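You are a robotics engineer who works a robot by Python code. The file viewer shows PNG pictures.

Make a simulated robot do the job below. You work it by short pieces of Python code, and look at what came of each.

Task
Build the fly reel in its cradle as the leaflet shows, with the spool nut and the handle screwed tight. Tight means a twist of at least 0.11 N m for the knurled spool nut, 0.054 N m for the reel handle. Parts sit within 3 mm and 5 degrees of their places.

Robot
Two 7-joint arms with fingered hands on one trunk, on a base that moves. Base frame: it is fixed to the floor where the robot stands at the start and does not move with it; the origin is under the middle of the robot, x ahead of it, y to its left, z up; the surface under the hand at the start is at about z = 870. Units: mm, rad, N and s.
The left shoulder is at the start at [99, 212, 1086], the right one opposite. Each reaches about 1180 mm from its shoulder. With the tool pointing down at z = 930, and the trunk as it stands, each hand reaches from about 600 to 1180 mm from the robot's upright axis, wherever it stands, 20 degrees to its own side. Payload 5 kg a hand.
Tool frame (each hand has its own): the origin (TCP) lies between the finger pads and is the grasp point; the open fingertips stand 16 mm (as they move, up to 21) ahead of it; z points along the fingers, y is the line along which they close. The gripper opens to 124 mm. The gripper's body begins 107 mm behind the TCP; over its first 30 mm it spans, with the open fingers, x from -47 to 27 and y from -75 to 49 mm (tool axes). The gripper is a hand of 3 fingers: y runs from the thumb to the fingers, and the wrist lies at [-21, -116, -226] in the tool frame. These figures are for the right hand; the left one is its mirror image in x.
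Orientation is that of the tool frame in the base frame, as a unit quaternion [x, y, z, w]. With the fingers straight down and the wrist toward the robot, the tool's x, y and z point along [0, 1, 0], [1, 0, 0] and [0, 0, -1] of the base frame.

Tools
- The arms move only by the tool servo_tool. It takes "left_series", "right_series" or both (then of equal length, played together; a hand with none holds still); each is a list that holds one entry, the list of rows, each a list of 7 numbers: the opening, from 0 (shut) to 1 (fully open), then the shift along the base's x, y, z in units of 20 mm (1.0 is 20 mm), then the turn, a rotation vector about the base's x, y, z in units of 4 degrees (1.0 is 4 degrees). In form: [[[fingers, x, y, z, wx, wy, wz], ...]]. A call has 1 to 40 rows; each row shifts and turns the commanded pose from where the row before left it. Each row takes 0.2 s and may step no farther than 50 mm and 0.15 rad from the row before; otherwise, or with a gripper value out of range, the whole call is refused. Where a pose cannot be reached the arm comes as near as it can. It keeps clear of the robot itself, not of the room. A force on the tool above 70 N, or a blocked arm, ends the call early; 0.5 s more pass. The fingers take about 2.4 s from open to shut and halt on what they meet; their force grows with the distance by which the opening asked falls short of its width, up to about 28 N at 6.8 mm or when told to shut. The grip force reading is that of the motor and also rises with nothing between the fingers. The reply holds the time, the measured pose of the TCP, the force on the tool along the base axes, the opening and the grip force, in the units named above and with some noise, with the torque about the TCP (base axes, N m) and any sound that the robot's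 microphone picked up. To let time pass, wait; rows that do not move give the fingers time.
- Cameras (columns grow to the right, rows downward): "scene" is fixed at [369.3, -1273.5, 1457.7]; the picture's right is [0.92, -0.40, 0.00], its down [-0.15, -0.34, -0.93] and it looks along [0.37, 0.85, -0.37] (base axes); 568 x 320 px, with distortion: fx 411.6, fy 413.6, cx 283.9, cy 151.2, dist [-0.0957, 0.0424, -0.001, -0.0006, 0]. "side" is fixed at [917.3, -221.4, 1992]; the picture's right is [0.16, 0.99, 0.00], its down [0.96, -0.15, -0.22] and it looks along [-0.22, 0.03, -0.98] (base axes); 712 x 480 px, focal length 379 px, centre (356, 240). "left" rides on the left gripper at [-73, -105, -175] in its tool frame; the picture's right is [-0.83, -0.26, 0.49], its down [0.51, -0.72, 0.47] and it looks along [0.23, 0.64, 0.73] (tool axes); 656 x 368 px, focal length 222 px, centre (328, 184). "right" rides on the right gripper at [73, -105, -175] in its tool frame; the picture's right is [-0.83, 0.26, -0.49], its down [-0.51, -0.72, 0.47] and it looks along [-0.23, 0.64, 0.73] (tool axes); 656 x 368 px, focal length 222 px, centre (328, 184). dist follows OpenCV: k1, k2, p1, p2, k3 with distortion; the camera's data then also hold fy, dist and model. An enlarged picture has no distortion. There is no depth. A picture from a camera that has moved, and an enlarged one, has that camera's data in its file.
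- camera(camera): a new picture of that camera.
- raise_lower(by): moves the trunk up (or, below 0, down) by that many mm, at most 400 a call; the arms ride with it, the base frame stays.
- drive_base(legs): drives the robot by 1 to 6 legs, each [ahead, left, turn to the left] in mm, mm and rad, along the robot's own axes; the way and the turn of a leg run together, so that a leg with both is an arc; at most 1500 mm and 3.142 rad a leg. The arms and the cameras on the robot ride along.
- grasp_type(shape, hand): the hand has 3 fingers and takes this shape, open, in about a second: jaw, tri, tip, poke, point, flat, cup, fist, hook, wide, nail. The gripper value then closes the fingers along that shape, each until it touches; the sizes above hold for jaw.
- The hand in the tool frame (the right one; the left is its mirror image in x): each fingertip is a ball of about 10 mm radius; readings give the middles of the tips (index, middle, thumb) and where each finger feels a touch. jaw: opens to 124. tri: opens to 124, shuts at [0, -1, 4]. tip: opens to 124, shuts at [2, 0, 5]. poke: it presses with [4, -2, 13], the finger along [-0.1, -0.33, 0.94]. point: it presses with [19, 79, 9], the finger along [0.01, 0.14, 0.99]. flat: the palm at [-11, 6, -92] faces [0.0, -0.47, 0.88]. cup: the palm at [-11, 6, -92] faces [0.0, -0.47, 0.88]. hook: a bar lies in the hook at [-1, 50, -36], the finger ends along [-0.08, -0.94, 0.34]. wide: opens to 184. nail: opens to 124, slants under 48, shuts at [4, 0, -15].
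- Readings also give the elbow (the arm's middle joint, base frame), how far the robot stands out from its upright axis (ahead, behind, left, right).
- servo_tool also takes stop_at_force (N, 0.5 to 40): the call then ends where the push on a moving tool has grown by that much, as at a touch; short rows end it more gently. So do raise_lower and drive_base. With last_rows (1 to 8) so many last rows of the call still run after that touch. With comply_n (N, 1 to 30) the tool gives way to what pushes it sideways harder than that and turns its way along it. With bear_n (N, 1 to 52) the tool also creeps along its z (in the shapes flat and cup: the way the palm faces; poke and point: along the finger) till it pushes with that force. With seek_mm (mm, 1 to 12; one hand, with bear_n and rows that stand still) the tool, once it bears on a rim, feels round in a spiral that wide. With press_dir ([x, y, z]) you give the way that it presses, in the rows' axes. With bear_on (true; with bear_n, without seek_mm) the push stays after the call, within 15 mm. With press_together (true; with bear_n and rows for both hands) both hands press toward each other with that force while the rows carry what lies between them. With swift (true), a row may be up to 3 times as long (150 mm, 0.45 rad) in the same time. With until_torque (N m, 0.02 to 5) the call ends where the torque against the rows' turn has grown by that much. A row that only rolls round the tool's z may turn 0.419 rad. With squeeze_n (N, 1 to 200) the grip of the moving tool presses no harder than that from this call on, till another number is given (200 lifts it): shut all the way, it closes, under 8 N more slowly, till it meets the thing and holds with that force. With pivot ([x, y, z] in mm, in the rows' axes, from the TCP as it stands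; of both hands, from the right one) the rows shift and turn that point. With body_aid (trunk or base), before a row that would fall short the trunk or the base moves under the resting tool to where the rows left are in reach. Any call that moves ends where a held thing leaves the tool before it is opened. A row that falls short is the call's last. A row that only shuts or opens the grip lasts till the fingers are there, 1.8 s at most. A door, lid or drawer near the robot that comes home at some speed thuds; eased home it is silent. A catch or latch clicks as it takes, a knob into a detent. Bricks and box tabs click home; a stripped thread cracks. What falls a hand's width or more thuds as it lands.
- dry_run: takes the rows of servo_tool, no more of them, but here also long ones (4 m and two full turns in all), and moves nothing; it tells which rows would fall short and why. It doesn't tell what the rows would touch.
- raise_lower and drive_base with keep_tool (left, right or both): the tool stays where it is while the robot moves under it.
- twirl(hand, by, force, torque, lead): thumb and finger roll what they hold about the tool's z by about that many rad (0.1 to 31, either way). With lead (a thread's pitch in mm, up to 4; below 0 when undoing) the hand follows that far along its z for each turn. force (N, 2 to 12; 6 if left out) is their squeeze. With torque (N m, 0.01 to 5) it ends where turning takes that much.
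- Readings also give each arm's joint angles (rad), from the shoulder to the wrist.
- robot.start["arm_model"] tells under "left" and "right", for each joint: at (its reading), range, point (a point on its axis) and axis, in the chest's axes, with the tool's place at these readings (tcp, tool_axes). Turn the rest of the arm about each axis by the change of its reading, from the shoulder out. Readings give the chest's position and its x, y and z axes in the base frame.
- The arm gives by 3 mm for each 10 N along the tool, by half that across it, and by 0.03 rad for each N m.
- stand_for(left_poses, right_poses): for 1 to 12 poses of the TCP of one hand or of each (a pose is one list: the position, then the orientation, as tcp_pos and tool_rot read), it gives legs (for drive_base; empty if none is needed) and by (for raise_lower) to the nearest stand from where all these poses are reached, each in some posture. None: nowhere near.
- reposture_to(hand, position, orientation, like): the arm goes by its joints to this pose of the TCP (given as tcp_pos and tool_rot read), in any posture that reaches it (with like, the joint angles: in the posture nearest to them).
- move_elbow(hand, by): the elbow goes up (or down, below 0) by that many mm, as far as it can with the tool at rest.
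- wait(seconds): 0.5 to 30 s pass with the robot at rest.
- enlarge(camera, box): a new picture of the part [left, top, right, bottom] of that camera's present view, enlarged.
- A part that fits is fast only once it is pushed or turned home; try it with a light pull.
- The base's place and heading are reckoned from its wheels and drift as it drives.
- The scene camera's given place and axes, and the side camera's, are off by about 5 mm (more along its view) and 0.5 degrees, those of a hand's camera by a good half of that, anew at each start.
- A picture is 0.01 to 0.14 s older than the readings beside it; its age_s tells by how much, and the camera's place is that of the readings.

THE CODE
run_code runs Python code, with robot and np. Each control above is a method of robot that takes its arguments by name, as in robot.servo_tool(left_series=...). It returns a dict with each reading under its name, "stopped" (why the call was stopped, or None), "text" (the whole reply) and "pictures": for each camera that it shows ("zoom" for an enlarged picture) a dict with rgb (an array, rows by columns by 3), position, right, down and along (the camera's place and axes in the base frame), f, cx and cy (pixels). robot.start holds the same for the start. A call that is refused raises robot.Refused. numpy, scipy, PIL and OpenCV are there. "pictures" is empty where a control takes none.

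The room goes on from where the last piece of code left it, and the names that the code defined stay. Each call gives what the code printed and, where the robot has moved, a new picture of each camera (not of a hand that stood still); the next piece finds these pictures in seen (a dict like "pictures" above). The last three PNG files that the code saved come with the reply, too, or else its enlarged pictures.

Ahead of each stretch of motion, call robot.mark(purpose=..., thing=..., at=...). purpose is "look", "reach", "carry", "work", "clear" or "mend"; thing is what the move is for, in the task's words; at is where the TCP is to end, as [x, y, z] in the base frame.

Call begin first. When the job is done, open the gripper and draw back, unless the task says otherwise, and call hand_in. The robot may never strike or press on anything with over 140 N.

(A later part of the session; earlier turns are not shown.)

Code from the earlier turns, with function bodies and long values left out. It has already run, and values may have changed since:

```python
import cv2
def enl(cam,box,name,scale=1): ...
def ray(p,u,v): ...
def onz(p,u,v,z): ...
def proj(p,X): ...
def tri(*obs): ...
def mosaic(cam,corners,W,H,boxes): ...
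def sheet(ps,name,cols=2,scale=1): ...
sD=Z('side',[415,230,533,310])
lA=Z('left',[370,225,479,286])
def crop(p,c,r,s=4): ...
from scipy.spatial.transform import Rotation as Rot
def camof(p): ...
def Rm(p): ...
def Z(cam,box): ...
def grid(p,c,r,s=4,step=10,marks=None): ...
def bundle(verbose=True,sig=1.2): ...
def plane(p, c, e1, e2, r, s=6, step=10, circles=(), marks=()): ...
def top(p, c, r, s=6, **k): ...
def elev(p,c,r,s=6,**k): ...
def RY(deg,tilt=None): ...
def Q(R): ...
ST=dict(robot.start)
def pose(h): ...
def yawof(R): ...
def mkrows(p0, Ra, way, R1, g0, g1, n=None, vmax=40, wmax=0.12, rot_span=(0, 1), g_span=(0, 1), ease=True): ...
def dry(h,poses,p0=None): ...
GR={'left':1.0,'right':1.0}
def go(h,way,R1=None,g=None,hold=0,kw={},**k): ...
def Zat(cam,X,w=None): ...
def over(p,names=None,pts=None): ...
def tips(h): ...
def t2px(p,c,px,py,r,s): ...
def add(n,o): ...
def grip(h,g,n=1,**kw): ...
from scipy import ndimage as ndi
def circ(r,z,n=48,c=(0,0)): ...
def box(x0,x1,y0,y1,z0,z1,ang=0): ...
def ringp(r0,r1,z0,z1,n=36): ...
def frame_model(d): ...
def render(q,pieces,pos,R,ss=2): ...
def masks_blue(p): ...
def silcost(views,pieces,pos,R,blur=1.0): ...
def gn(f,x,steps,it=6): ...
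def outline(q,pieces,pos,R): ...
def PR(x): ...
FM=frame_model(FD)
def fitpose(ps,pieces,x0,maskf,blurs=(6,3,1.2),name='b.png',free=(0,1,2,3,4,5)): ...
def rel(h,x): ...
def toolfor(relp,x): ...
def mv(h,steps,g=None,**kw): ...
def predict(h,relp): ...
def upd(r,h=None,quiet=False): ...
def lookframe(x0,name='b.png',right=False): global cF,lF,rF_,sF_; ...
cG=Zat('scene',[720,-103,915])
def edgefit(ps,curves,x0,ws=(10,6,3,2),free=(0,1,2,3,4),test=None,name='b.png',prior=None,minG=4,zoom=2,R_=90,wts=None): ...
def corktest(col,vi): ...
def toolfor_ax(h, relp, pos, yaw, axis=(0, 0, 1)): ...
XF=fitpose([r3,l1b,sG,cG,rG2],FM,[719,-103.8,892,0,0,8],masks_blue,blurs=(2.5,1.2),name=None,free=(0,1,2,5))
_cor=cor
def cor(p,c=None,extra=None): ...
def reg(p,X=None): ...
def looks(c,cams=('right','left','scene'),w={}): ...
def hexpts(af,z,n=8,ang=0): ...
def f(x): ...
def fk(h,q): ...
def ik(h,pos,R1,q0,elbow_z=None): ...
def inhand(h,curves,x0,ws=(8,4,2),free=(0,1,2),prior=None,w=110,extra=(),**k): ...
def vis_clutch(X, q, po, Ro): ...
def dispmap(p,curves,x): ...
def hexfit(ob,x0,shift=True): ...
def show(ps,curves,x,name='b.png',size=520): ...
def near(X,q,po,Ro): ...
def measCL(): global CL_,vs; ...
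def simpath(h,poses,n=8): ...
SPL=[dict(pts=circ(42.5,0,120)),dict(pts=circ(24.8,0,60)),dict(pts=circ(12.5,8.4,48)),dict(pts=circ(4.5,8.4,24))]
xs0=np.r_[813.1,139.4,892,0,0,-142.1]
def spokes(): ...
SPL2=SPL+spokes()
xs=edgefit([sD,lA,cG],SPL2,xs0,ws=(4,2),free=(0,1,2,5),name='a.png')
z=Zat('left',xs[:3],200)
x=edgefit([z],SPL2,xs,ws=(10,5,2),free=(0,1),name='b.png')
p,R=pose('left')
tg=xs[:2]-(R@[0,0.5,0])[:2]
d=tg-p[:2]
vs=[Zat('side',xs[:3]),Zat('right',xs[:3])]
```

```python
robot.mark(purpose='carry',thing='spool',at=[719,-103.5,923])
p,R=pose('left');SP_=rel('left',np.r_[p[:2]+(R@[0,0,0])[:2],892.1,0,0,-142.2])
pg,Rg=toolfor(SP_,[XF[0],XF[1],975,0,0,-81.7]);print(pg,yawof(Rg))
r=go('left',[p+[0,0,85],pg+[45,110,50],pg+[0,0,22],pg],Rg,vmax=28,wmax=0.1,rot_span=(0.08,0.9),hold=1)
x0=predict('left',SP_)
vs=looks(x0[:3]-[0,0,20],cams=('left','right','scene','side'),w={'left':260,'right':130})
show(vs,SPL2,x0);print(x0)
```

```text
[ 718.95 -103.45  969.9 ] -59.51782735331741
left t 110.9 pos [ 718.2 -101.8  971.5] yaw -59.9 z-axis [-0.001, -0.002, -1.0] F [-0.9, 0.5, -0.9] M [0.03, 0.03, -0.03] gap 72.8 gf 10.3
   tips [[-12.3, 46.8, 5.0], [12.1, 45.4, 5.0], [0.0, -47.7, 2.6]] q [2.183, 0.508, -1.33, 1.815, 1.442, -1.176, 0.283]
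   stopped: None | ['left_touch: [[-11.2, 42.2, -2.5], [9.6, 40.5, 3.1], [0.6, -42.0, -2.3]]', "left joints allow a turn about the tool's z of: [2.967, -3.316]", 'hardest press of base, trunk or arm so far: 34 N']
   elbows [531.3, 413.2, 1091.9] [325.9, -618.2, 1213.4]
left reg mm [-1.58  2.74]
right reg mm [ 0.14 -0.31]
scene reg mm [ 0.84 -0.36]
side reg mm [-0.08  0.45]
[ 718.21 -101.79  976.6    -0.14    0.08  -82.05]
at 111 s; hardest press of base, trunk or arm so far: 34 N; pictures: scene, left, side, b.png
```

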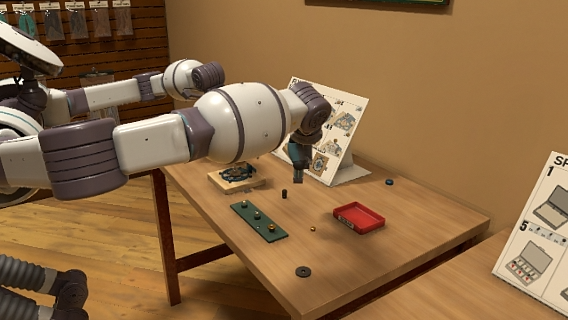

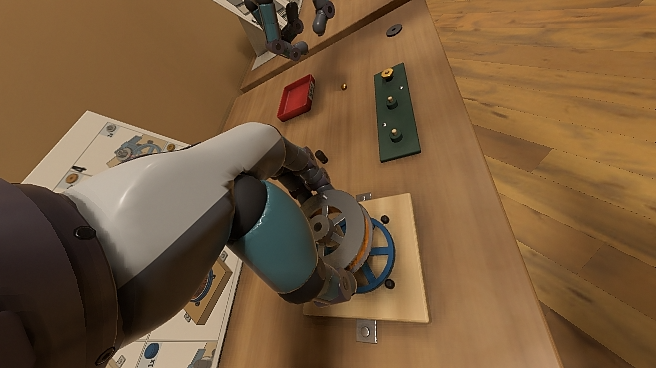

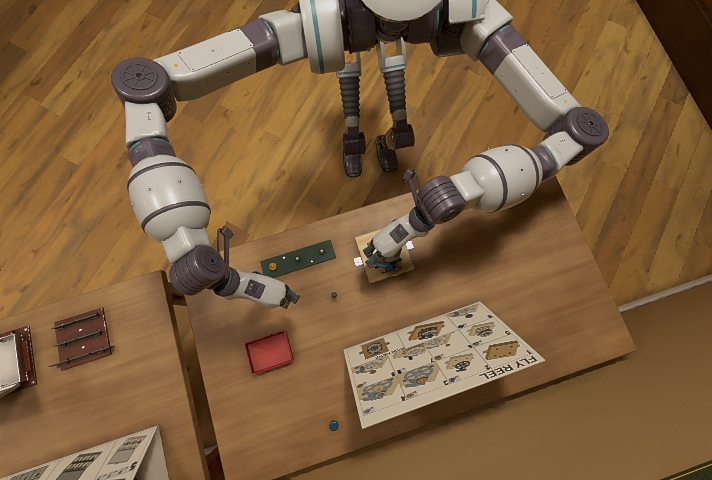

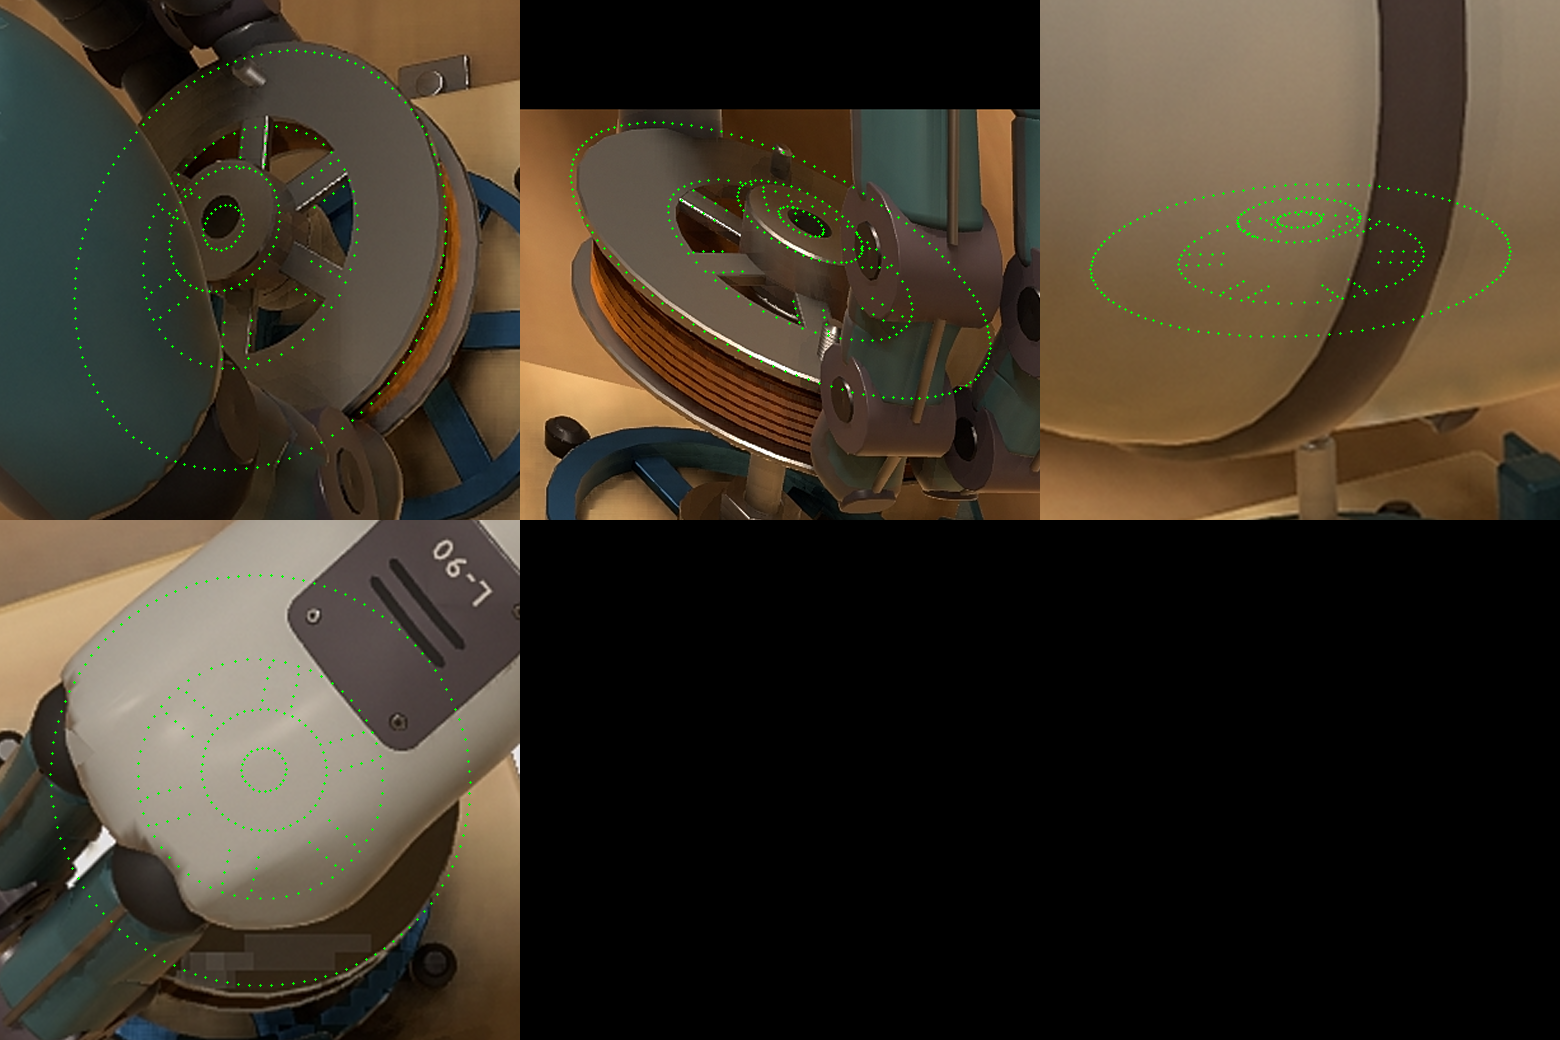

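```python
def stack_pieces():
    return [np.r_[circ(19.5,898,24,XF[:2]),circ(19.5,908,24,XF[:2])],np.r_[circ(10,905,12,XF[:2]),circ(10,916,12,XF[:2])],np.r_[circ(5,905,12,XF[:2]),circ(5,947,12,XF[:2])]]
OCC=[]
def reg(p,X=None,verbose=True):
    X=XF if X is None else X
    fg,va=masks_blue(p);e=np.zeros(2)
    occ=render(_cor(p),stack_pieces()+OCC,np.zeros(3),np.eye(3))>0.1
    va=va*~ndi.binary_dilation(occ,iterations=5)
    for b in (3,1.2):
        e=gn(lambda e:silcost([(_cor(p,None,np.r_[0,0,0,e,0]),fg,va)],FM,*PR(X),blur=b),e,[1.0/p['f']]*2,6)
    p['extra']=np.r_[0,0,0,e,0];d=np.linalg.norm(p['position']-X[:3])
    if verbose: print(p['cam'],'reg mm',e*d)
    return p
def spool_occ(x):
    po,Ro=PR(x);return [np.r_[circ(44,1,32),circ(44,-23,32)]@Ro.T+po]
def vis_fingers(h):
    def vis(X,q,po,Ro):
        im=cv2.GaussianBlur(q['rgb'],(0,0),1.0);uv=np.round(proj(q,X)).astype(int);ok=np.ones(len(X),bool)
        a=im.astype(float);teal=ndi.binary_dilation((a[...,1]>a[...,0]*1.08),iterations=8)
        uv[:,0]=np.clip(uv[:,0],0,im.shape[1]-1);uv[:,1]=np.clip(uv[:,1],0,im.shape[0]-1)
        return ~teal[uv[:,1],uv[:,0]]
    return vis
SPL3=[dict(c,vis=vis_fingers('left')) for c in SPL2]+[dict(pts=circ(42.5,-21.3,120),vis=near)]
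def measSP(x0):
    global vs,OCC
    OCC=spool_occ(x0)
    vs=[reg(Zat('left',x0[:3]-[0,0,22],270)),reg(Zat('right',x0[:3]-[0,0,22],140))]
    x=edgefit(vs,SPL3,x0,ws=(10,5),free=(0,1,2),prior=(x0,[2,2,2,1,1,1]),name=None)
    x=edgefit(vs,SPL3,x,ws=(5,3,2),free=range(6),prior=(x,[2,2,2,3,3,3]),name='b.png')
    po,Ro=PR(x);print(x,'offset of hub top',(po+8.4*Ro[:,2])[:2]-XF[:2],'of bottom',(po-21.3*Ro[:,2])[:2]-XF[:2])
    sheet([outline(cor(v),FM,*PR(XF)) for v in vs],'a.png')
    return x
xs=measSP(x0)
```

```text
left reg mm [-1.82  2.63]
right reg mm [-0.33 -0.65]
n [68, 23, 37, 24, 4, 4, 3, 2, 0, 0, 2, 1, 4, 4, 0, 4, 29, 84, 40, 40, 24, 4, 4, 4, 1, 1, 1, 3, 0, 4, 4, 4, 4, 40] med res 1.20
n [67, 21, 35, 24, 4, 4, 3, 2, 0, 0, 2, 2, 4, 4, 0, 4, 26, 80, 34, 38, 24, 4, 4, 3, 1, 1, 1, 1, 0, 4, 4, 4, 4, 40] med res 0.72
[ 719.28 -103.6   977.01   -0.98   -0.05  -83.33] offset of hub top [ 0.33 -0.01] of bottom [ 0.35 -0.51]
at 111 s; hardest press of base, trunk or arm so far: 34 N; pictures: b.png, a.png
```

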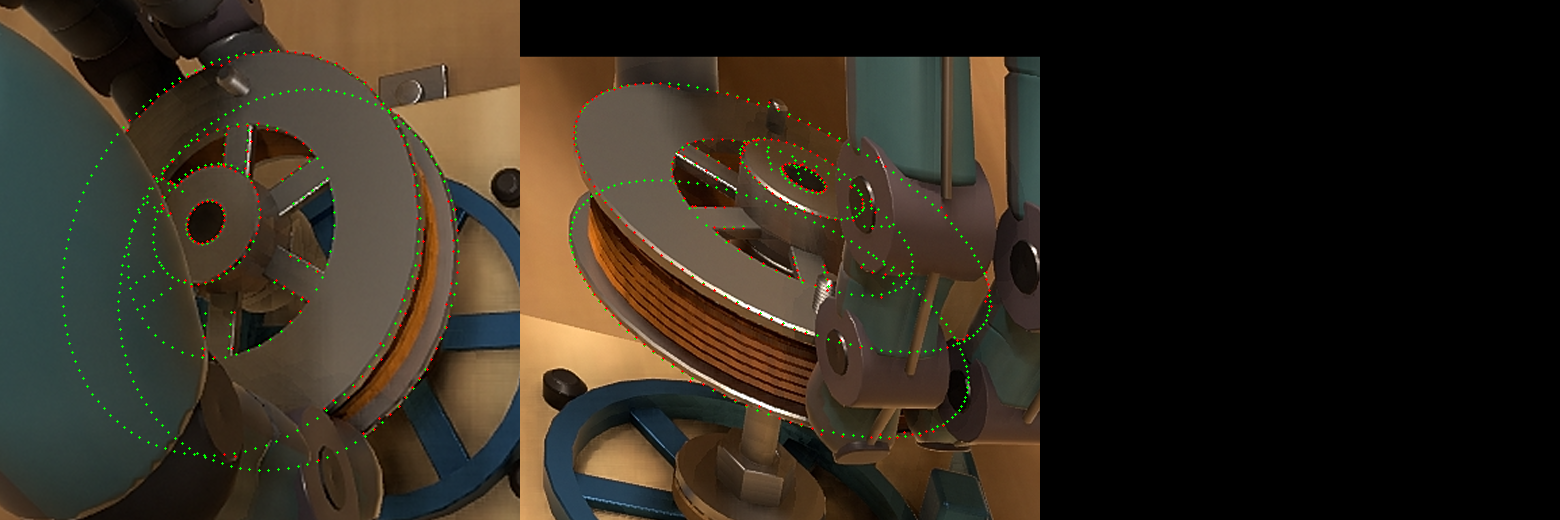

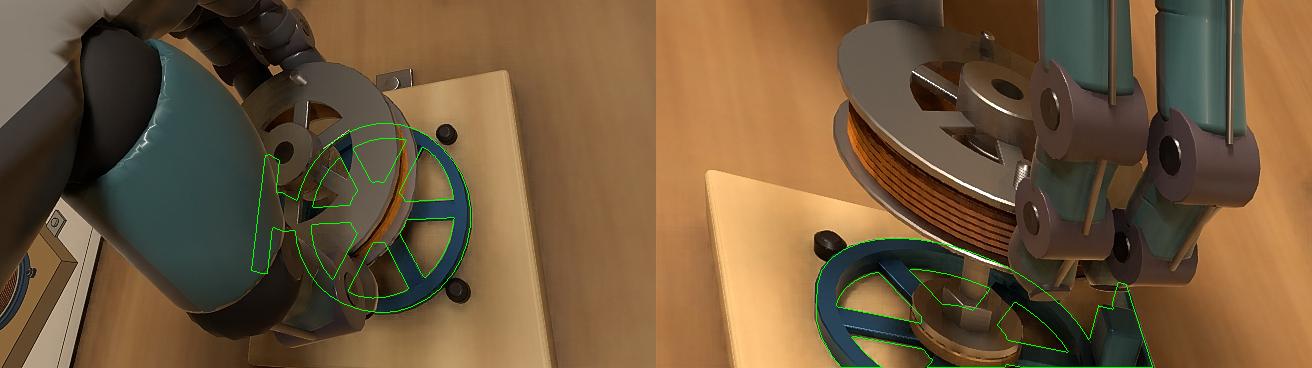

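```python
SP_=rel('left',xs)
r=mv('left',[[-0.1,0.1,-4,0.4,0,0.7],[-0.1,0.1,-4.5,0.4,0,0.8],[0,0,-4.5],[0,0,-4],[0,0,-3],[0,0,-2.5],[0,0,-2.5]],stop_at_force=3.5)
xs=measSP(predict('left',SP_))
```

```text
left t 112.7 pos [ 718.1 -101.8  945.3] yaw -57.8 z-axis [-0.002, 0.014, -1.0] F [-0.5, -0.2, -1.6] M [0.01, -0.02, 0.0] gap 73.2 gf 10.2
   tips [[-12.3, 46.8, 5.0], [12.1, 45.4, 5.0], [-0.4, -48.3, 3.4]] q [2.185, 0.51, -1.367, 1.827, 1.405, -1.164, 0.33]
   stopped: None | ['left_touch: [[-11.5, 42.0, -1.8], [10.6, 41.0, 3.0], [1.5, -40.5, -2.5]]', "left joints allow a turn about the tool's z of: [3.142, -3.142]", 'hardest press of base, trunk or arm so far: 34 N']
   elbows [531.9, 415.0, 1087.6] [324.6, -616.1, 1211.2]
left reg mm [-2.96  1.24]
right reg mm [-0.49 -0.55]
n [73, 35, 30, 24, 4, 4, 3, 2, 0, 0, 2, 2, 4, 4, 1, 0, 29, 83, 45, 42, 24, 4, 4, 2, 1, 2, 2, 1, 0, 4, 4, 4, 4, 44] med res 1.02
n [69, 35, 30, 24, 4, 4, 3, 2, 0, 0, 2, 2, 4, 4, 1, 0, 28, 82, 38, 42, 24, 4, 4, 0, 0, 2, 0, 1, 0, 4, 4, 4, 4, 43] med res 0.75
[ 719.95 -101.96  951.17    0.36    0.24  -81.24] offset of hub top [1.03 1.43] of bottom [0.91 1.62]
at 113 s; hardest press of base, trunk or arm so far: 34 N; pictures: scene, left, side, b.png, a.png
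```

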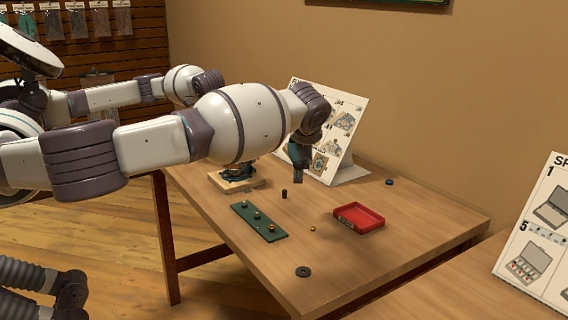

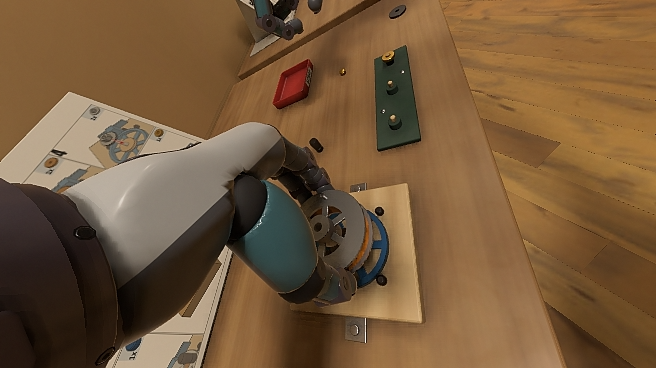

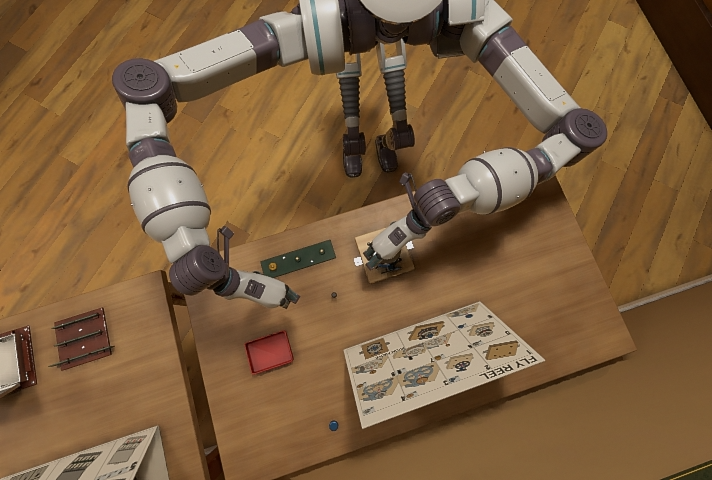

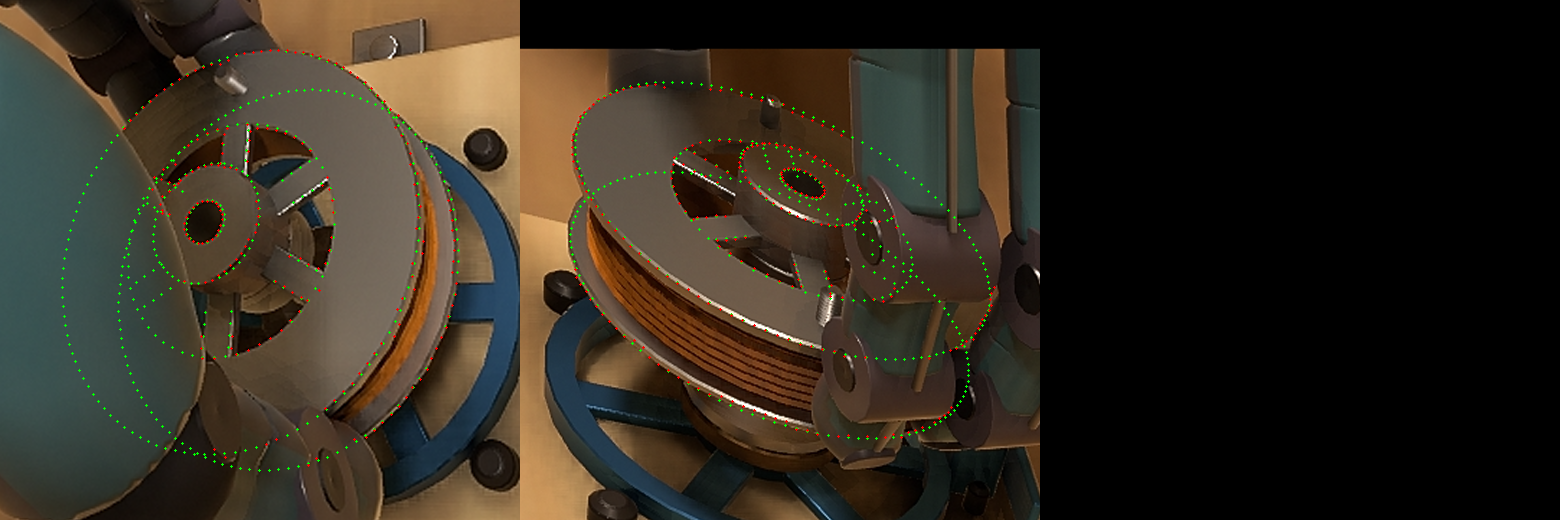

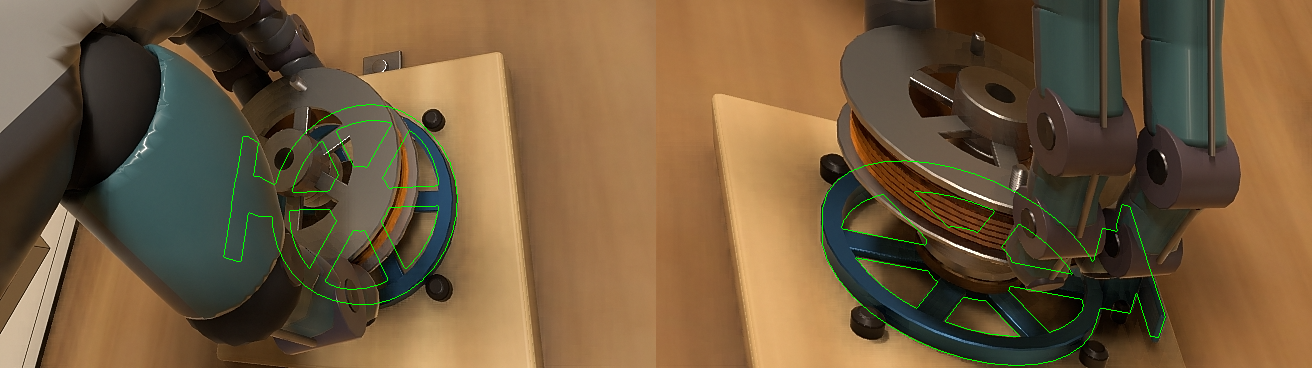

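```python
SP_=rel('left',xs)
r=mv('left',[[-0.4,-0.6,-0.5],[-0.3,-0.5,-1],[0,0,-1.5],[0,0,-1.5],[0,0,-2],[0,0,-2],[0,0,-2.5],[0,0,-2.5]],stop_at_force=4)
xs=measSP(predict('left',SP_))
```

```text
left t 114.7 pos [ 717.8 -103.4  931.6] yaw -57.8 z-axis [-0.002, 0.014, -1.0] F [0.2, 0.1, -1.3] M [0.01, 0.0, -0.03] gap 73.1 gf 9.9
   tips [[-12.7, 46.3, 4.1], [12.1, 45.4, 5.0], [-0.4, -48.3, 3.4]] q [2.166, 0.51, -1.374, 1.833, 1.384, -1.152, 0.335]
   stopped: None | ['left_touch: [[-10.7, 42.6, -1.8], [9.7, 41.3, 2.8], [1.2, -42.0, -1.7]]', "left joints allow a turn about the tool's z of: [3.142, -2.793]", 'hardest press of base, trunk or arm so far: 34 N']
   elbows [534.7, 414.8, 1081.1] [324.6, -616.1, 1211.2]
left reg mm [-3.54  1.45]
right reg mm [-0.1  -0.15]
n [71, 36, 31, 24, 4, 4, 3, 2, 0, 0, 2, 4, 4, 4, 4, 2, 28, 85, 45, 41, 24, 4, 4, 2, 2, 3, 3, 1, 0, 4, 4, 4, 4, 45] med res 1.26
n [69, 34, 29, 24, 4, 4, 3, 2, 0, 0, 2, 4, 4, 4, 4, 2, 29, 80, 39, 39, 24, 4, 4, 2, 1, 3, 2, 1, 0, 4, 4, 4, 4, 40] med res 0.79
[ 718.95 -102.07  937.08   -0.01    0.45  -80.89] offset of hub top [0.07 1.38] of bottom [-0.17  1.37]
at 115 s; hardest press of base, trunk or arm so far: 34 N; pictures: scene, left, side, b.png, a.png
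```

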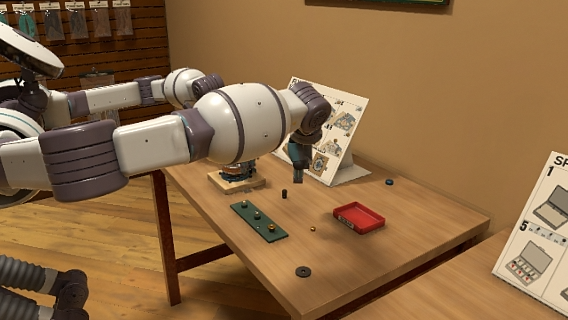

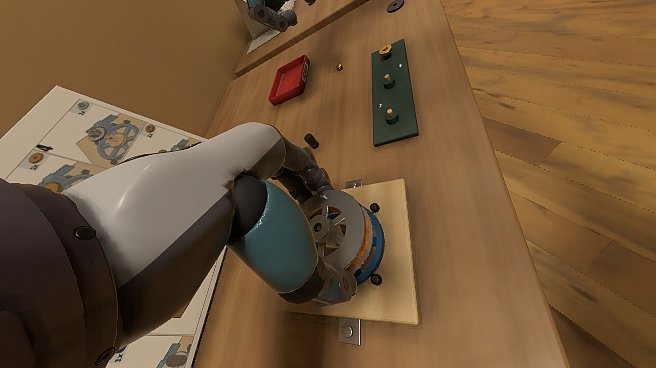

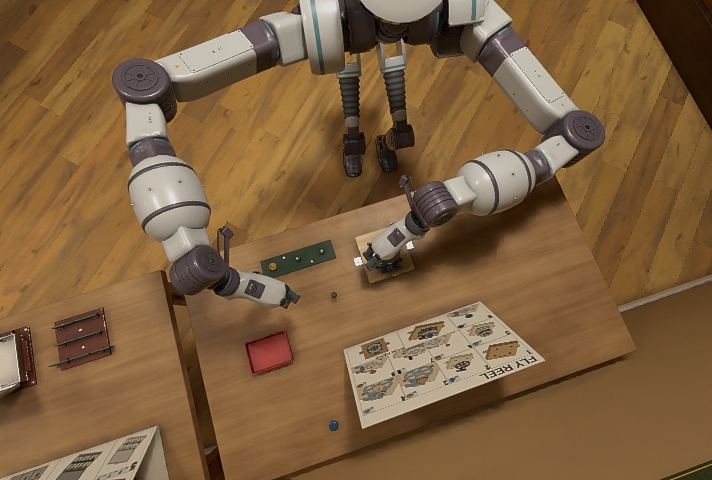

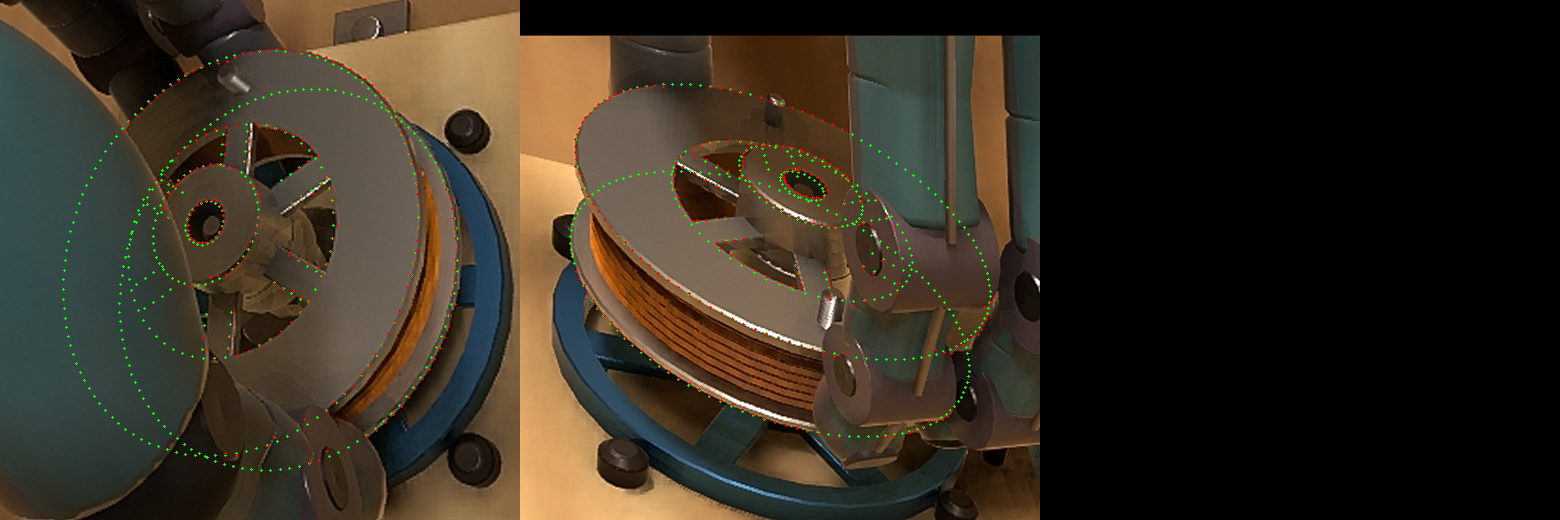

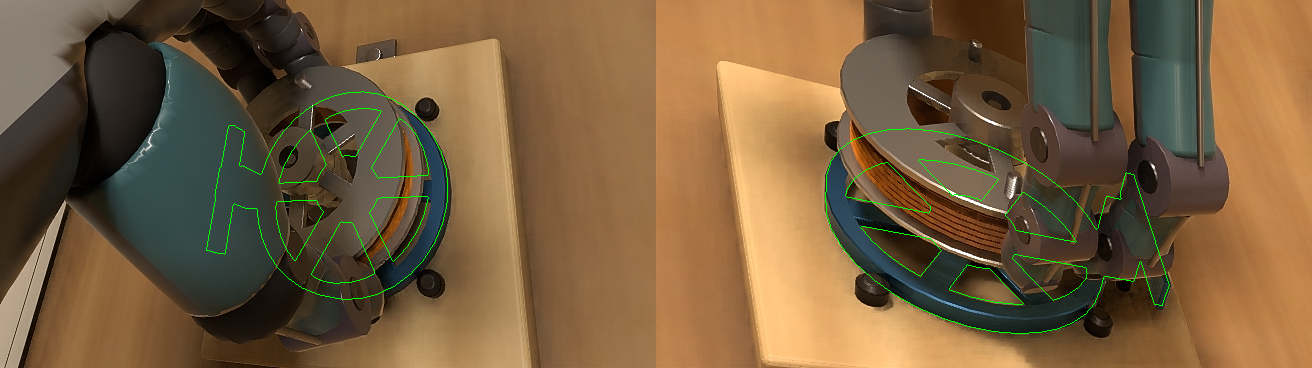

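```python
SP_=rel('left',xs)
r=mv('left',[[0,-0.2,-1.2]]*2+[[0,0,-1.3]]*8,stop_at_force=4)
xs=measSP(predict('left',SP_))
```

```text
left t 117.1 pos [ 717.8 -103.7  920.6] yaw -57.8 z-axis [-0.002, 0.014, -1.0] F [-0.4, 0.4, -0.6] M [0.01, -0.03, -0.02] gap 73.5 gf 10.3
   tips [[-12.7, 46.3, 4.1], [11.7, 45.6, 4.3], [-1.2, -48.3, 4.3]] q [2.15, 0.51, -1.381, 1.836, 1.367, -1.143, 0.337]
   stopped: None | ['left_touch: [[-10.8, 41.6, -2.0], [9.6, 41.0, 3.1], [0.9, -42.5, -2.0]]', "left joints allow a turn about the tool's z of: [3.142, -2.793]", 'hardest press of base, trunk or arm so far: 34 N']
   elbows [534.5, 414.4, 1070.7] [324.6, -616.1, 1211.2]
left reg mm [-4.2   2.36]
right reg mm [-5.36 -0.67]
n [68, 32, 32, 24, 4, 4, 4, 2, 0, 0, 3, 3, 4, 4, 2, 4, 28, 38, 30, 28, 21, 4, 4, 4, 4, 0, 1, 4, 4, 2, 3, 4, 4, 32] med res 1.67
n [65, 32, 29, 24, 4, 4, 3, 2, 0, 0, 4, 3, 4, 4, 4, 4, 28, 27, 25, 22, 18, 4, 3, 2, 3, 0, 1, 2, 3, 2, 2, 3, 4, 31] med res 0.54
[ 718.19 -102.69  924.91   -0.4     1.8   -80.77] offset of hub top [-0.49  0.81] of bottom [-1.43  0.6 ]
at 117 s; hardest press of base, trunk or arm so far: 34 N; pictures: scene, left, side, b.png, a.png
```

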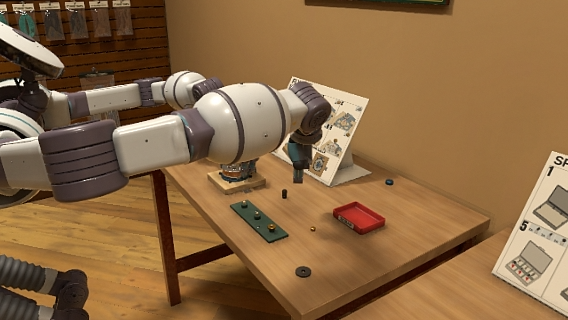

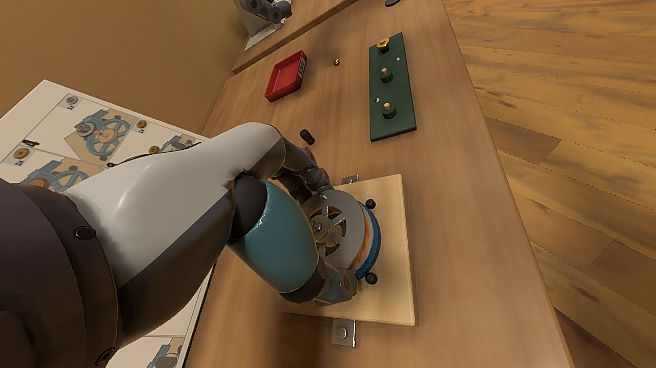

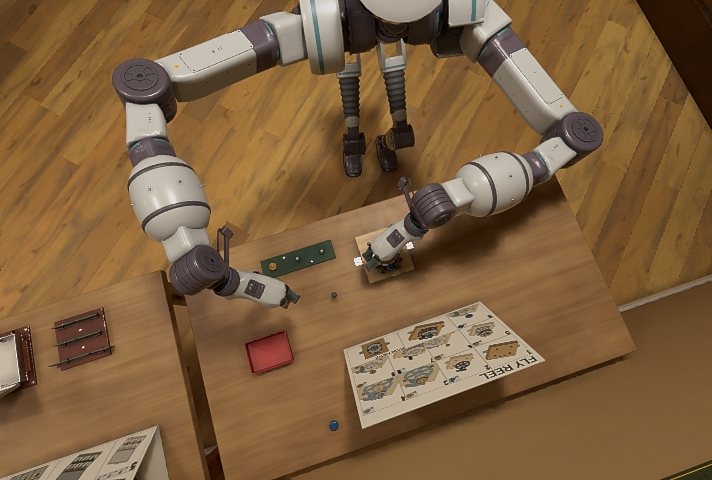

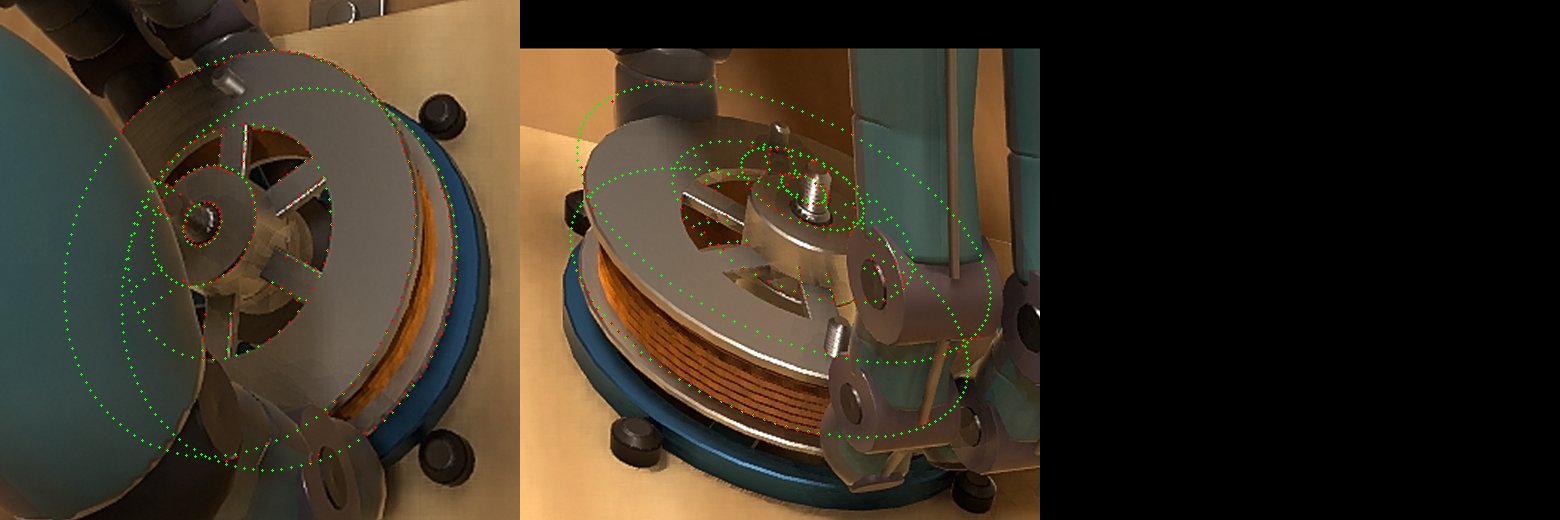

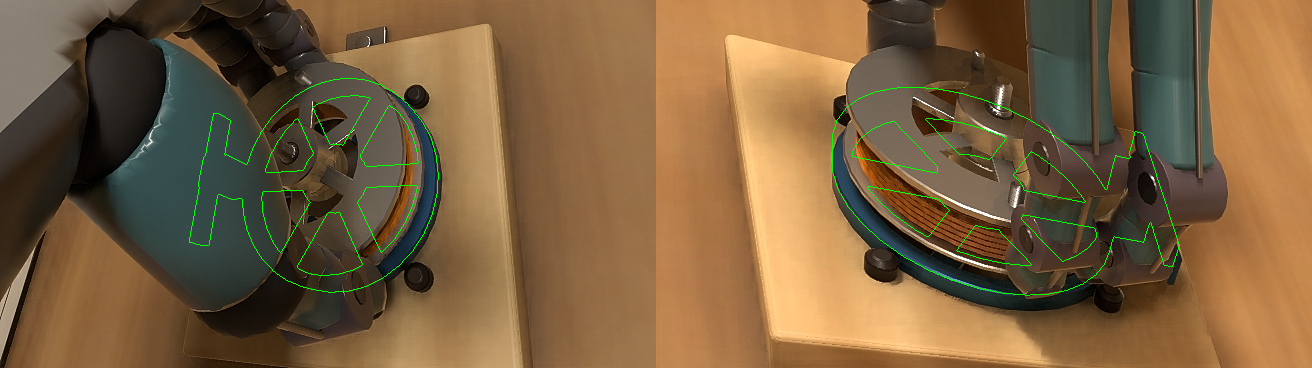

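```python
r=mv('left',[[0,0,-1.0]]*9,stop_at_force=4)
vs=[Zat('right',[719,-103,920],120),Zat('left',[719,-103,920],230),Zat('scene',[719,-103,920])];sheet(vs,'a.png')
```

```text
left t 119.2 pos [ 717.4 -103.6  915.8] yaw -57.8 z-axis [-0.0, 0.015, -1.0] F [0.0, 0.2, 0.0] M [-0.03, 0.01, -0.02] gap 73.8 gf 10.5
   tips [[-12.7, 46.3, 4.1], [11.7, 45.6, 4.3], [0.1, -48.1, 4.2]] q [2.143, 0.511, -1.381, 1.84, 1.358, -1.14, 0.339]
   stopped: stopped in row 8 (left hand): the force on the tool changed by as much as was asked; the commanded pose now lies on the row's line, as far along as the tool got | ['left_touch: [[-10.6, 42.6, -2.2], [10.1, 41.1, 3.8], [1.9, -41.1, -3.0]]', "left joints allow a turn about the tool's z of: [3.142, -2.793]", 'hardest press of base, trunk or arm so far: 34 N', "stopped in row 8 (left hand): the force on the tool changed by as much as was asked; the commanded pose now lies on the row's line, as far along as the tool got"]
   elbows [532.6, 415.0, 1069.4] [324.6, -616.1, 1211.2]
at 119 s; hardest press of base, trunk or arm so far: 34 N; pictures: scene, left, side, a.png
```

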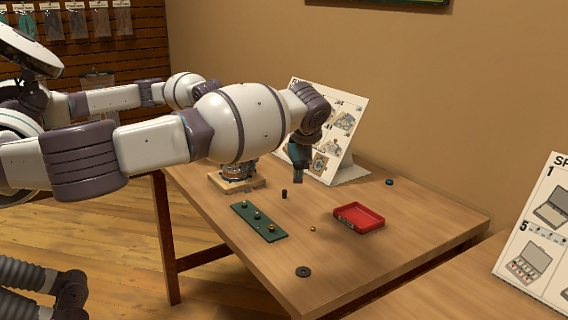

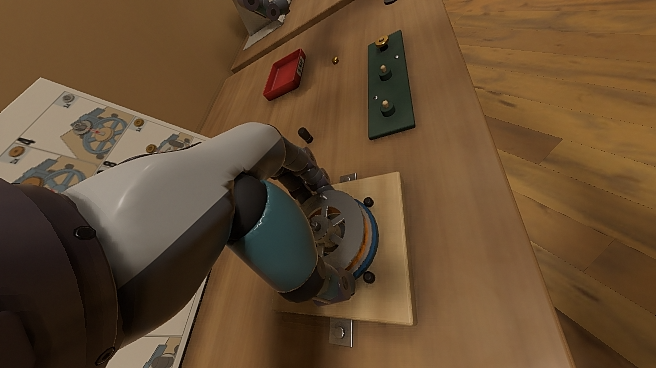

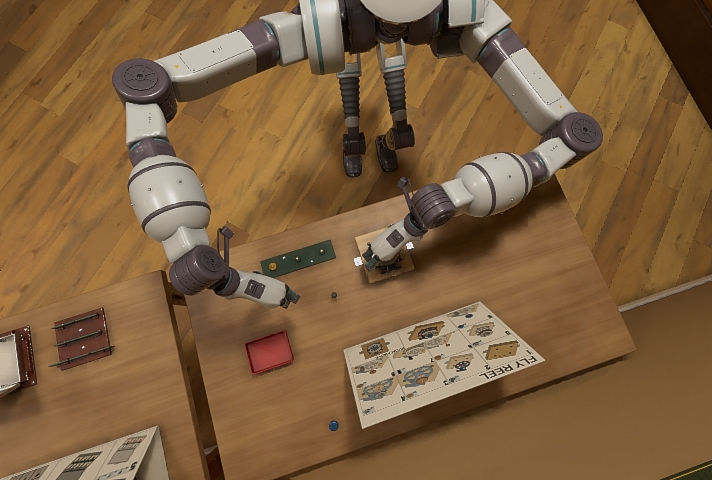

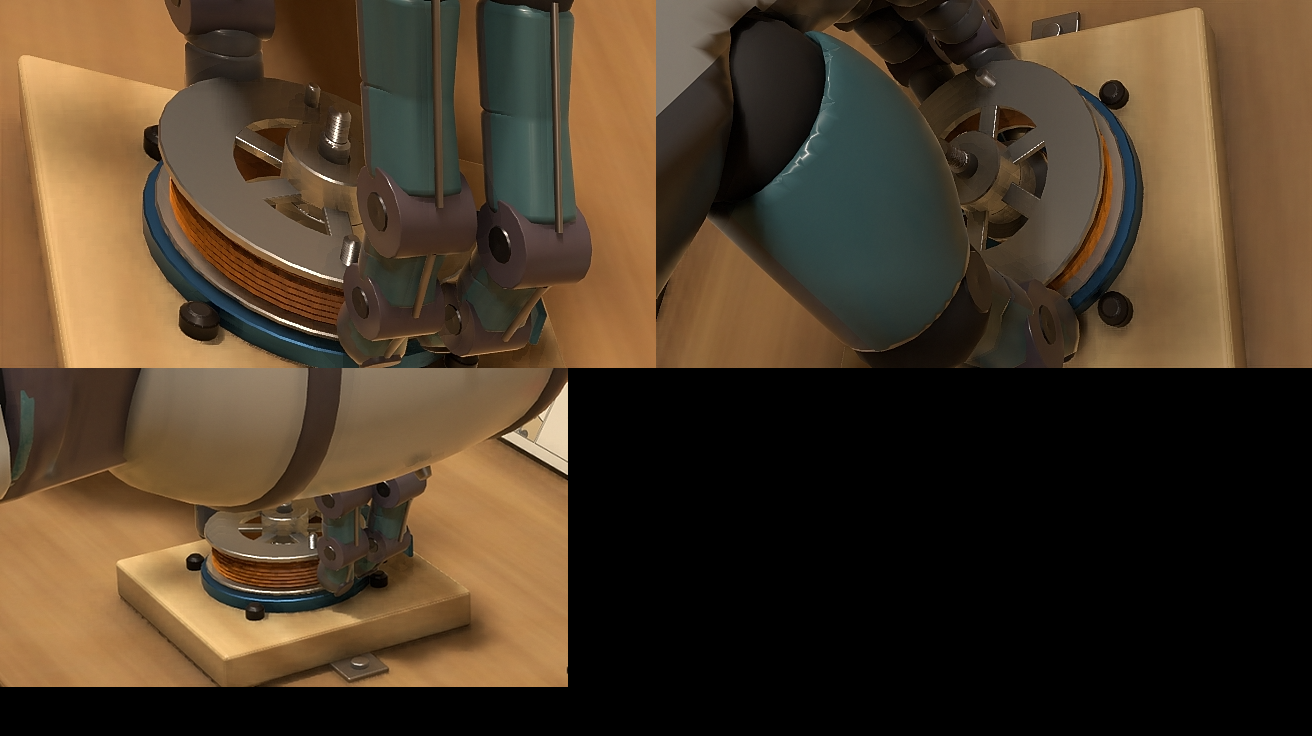

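```python
robot.mark(purpose='clear',thing='spool',at=[770,105,990])
p,R=pose('left')
rows=[[0.68,0,0,0,0,0,0],[0.76,0,0,0,0,0,0],[0.8,0,0,0,0,0,0],[0.8,0,0,0.15,0,0,0],[0.8,0,0,0.5,0,0,0],[0.8,0,0,0.9,0,0,0]]
p1_=p+[0,0,31];rows+=mkrows(p1_,R,[p1_+[0,0,65],[735,-20,1005],[770,105,990]],RY(-85),0.8,0.8,rot_span=(0.25,1))
GR['left']=0.8
r=upd(robot.servo_tool(left_series=[rows]),'left')
vs=[Zat('left',[719,-103,915],130),Zat('right',[719,-103,915],130),Zat('scene',[719,-103,915]),Zat('side',[719,-103,915])];sheet(vs,'a.png')
```

```text
left t 123.7 pos [771.3 104.7 988.8] yaw -85.5 z-axis [0.0, -0.004, -1.0] F [0.1, 0.0, -0.5] M [0.0, 0.01, 0.01] gap 101.1 gf 0.1
   tips [[-11.8, 59.5, 4.8], [13.4, 58.8, 4.5], [0.6, -60.8, 4.2]] q [2.107, 0.733, -1.168, 1.592, 1.894, -1.386, -0.628]
   stopped: None | ["left joints allow a turn about the tool's z of: [2.269, -3.84]", 'hardest press of base, trunk or arm so far: 34 N']
   elbows [475.3, 508.8, 1069.3] [321.5, -616.4, 1217.0]
at 124 s; hardest press of base, trunk or arm so far: 34 N; pictures: scene, left, side, a.png
```

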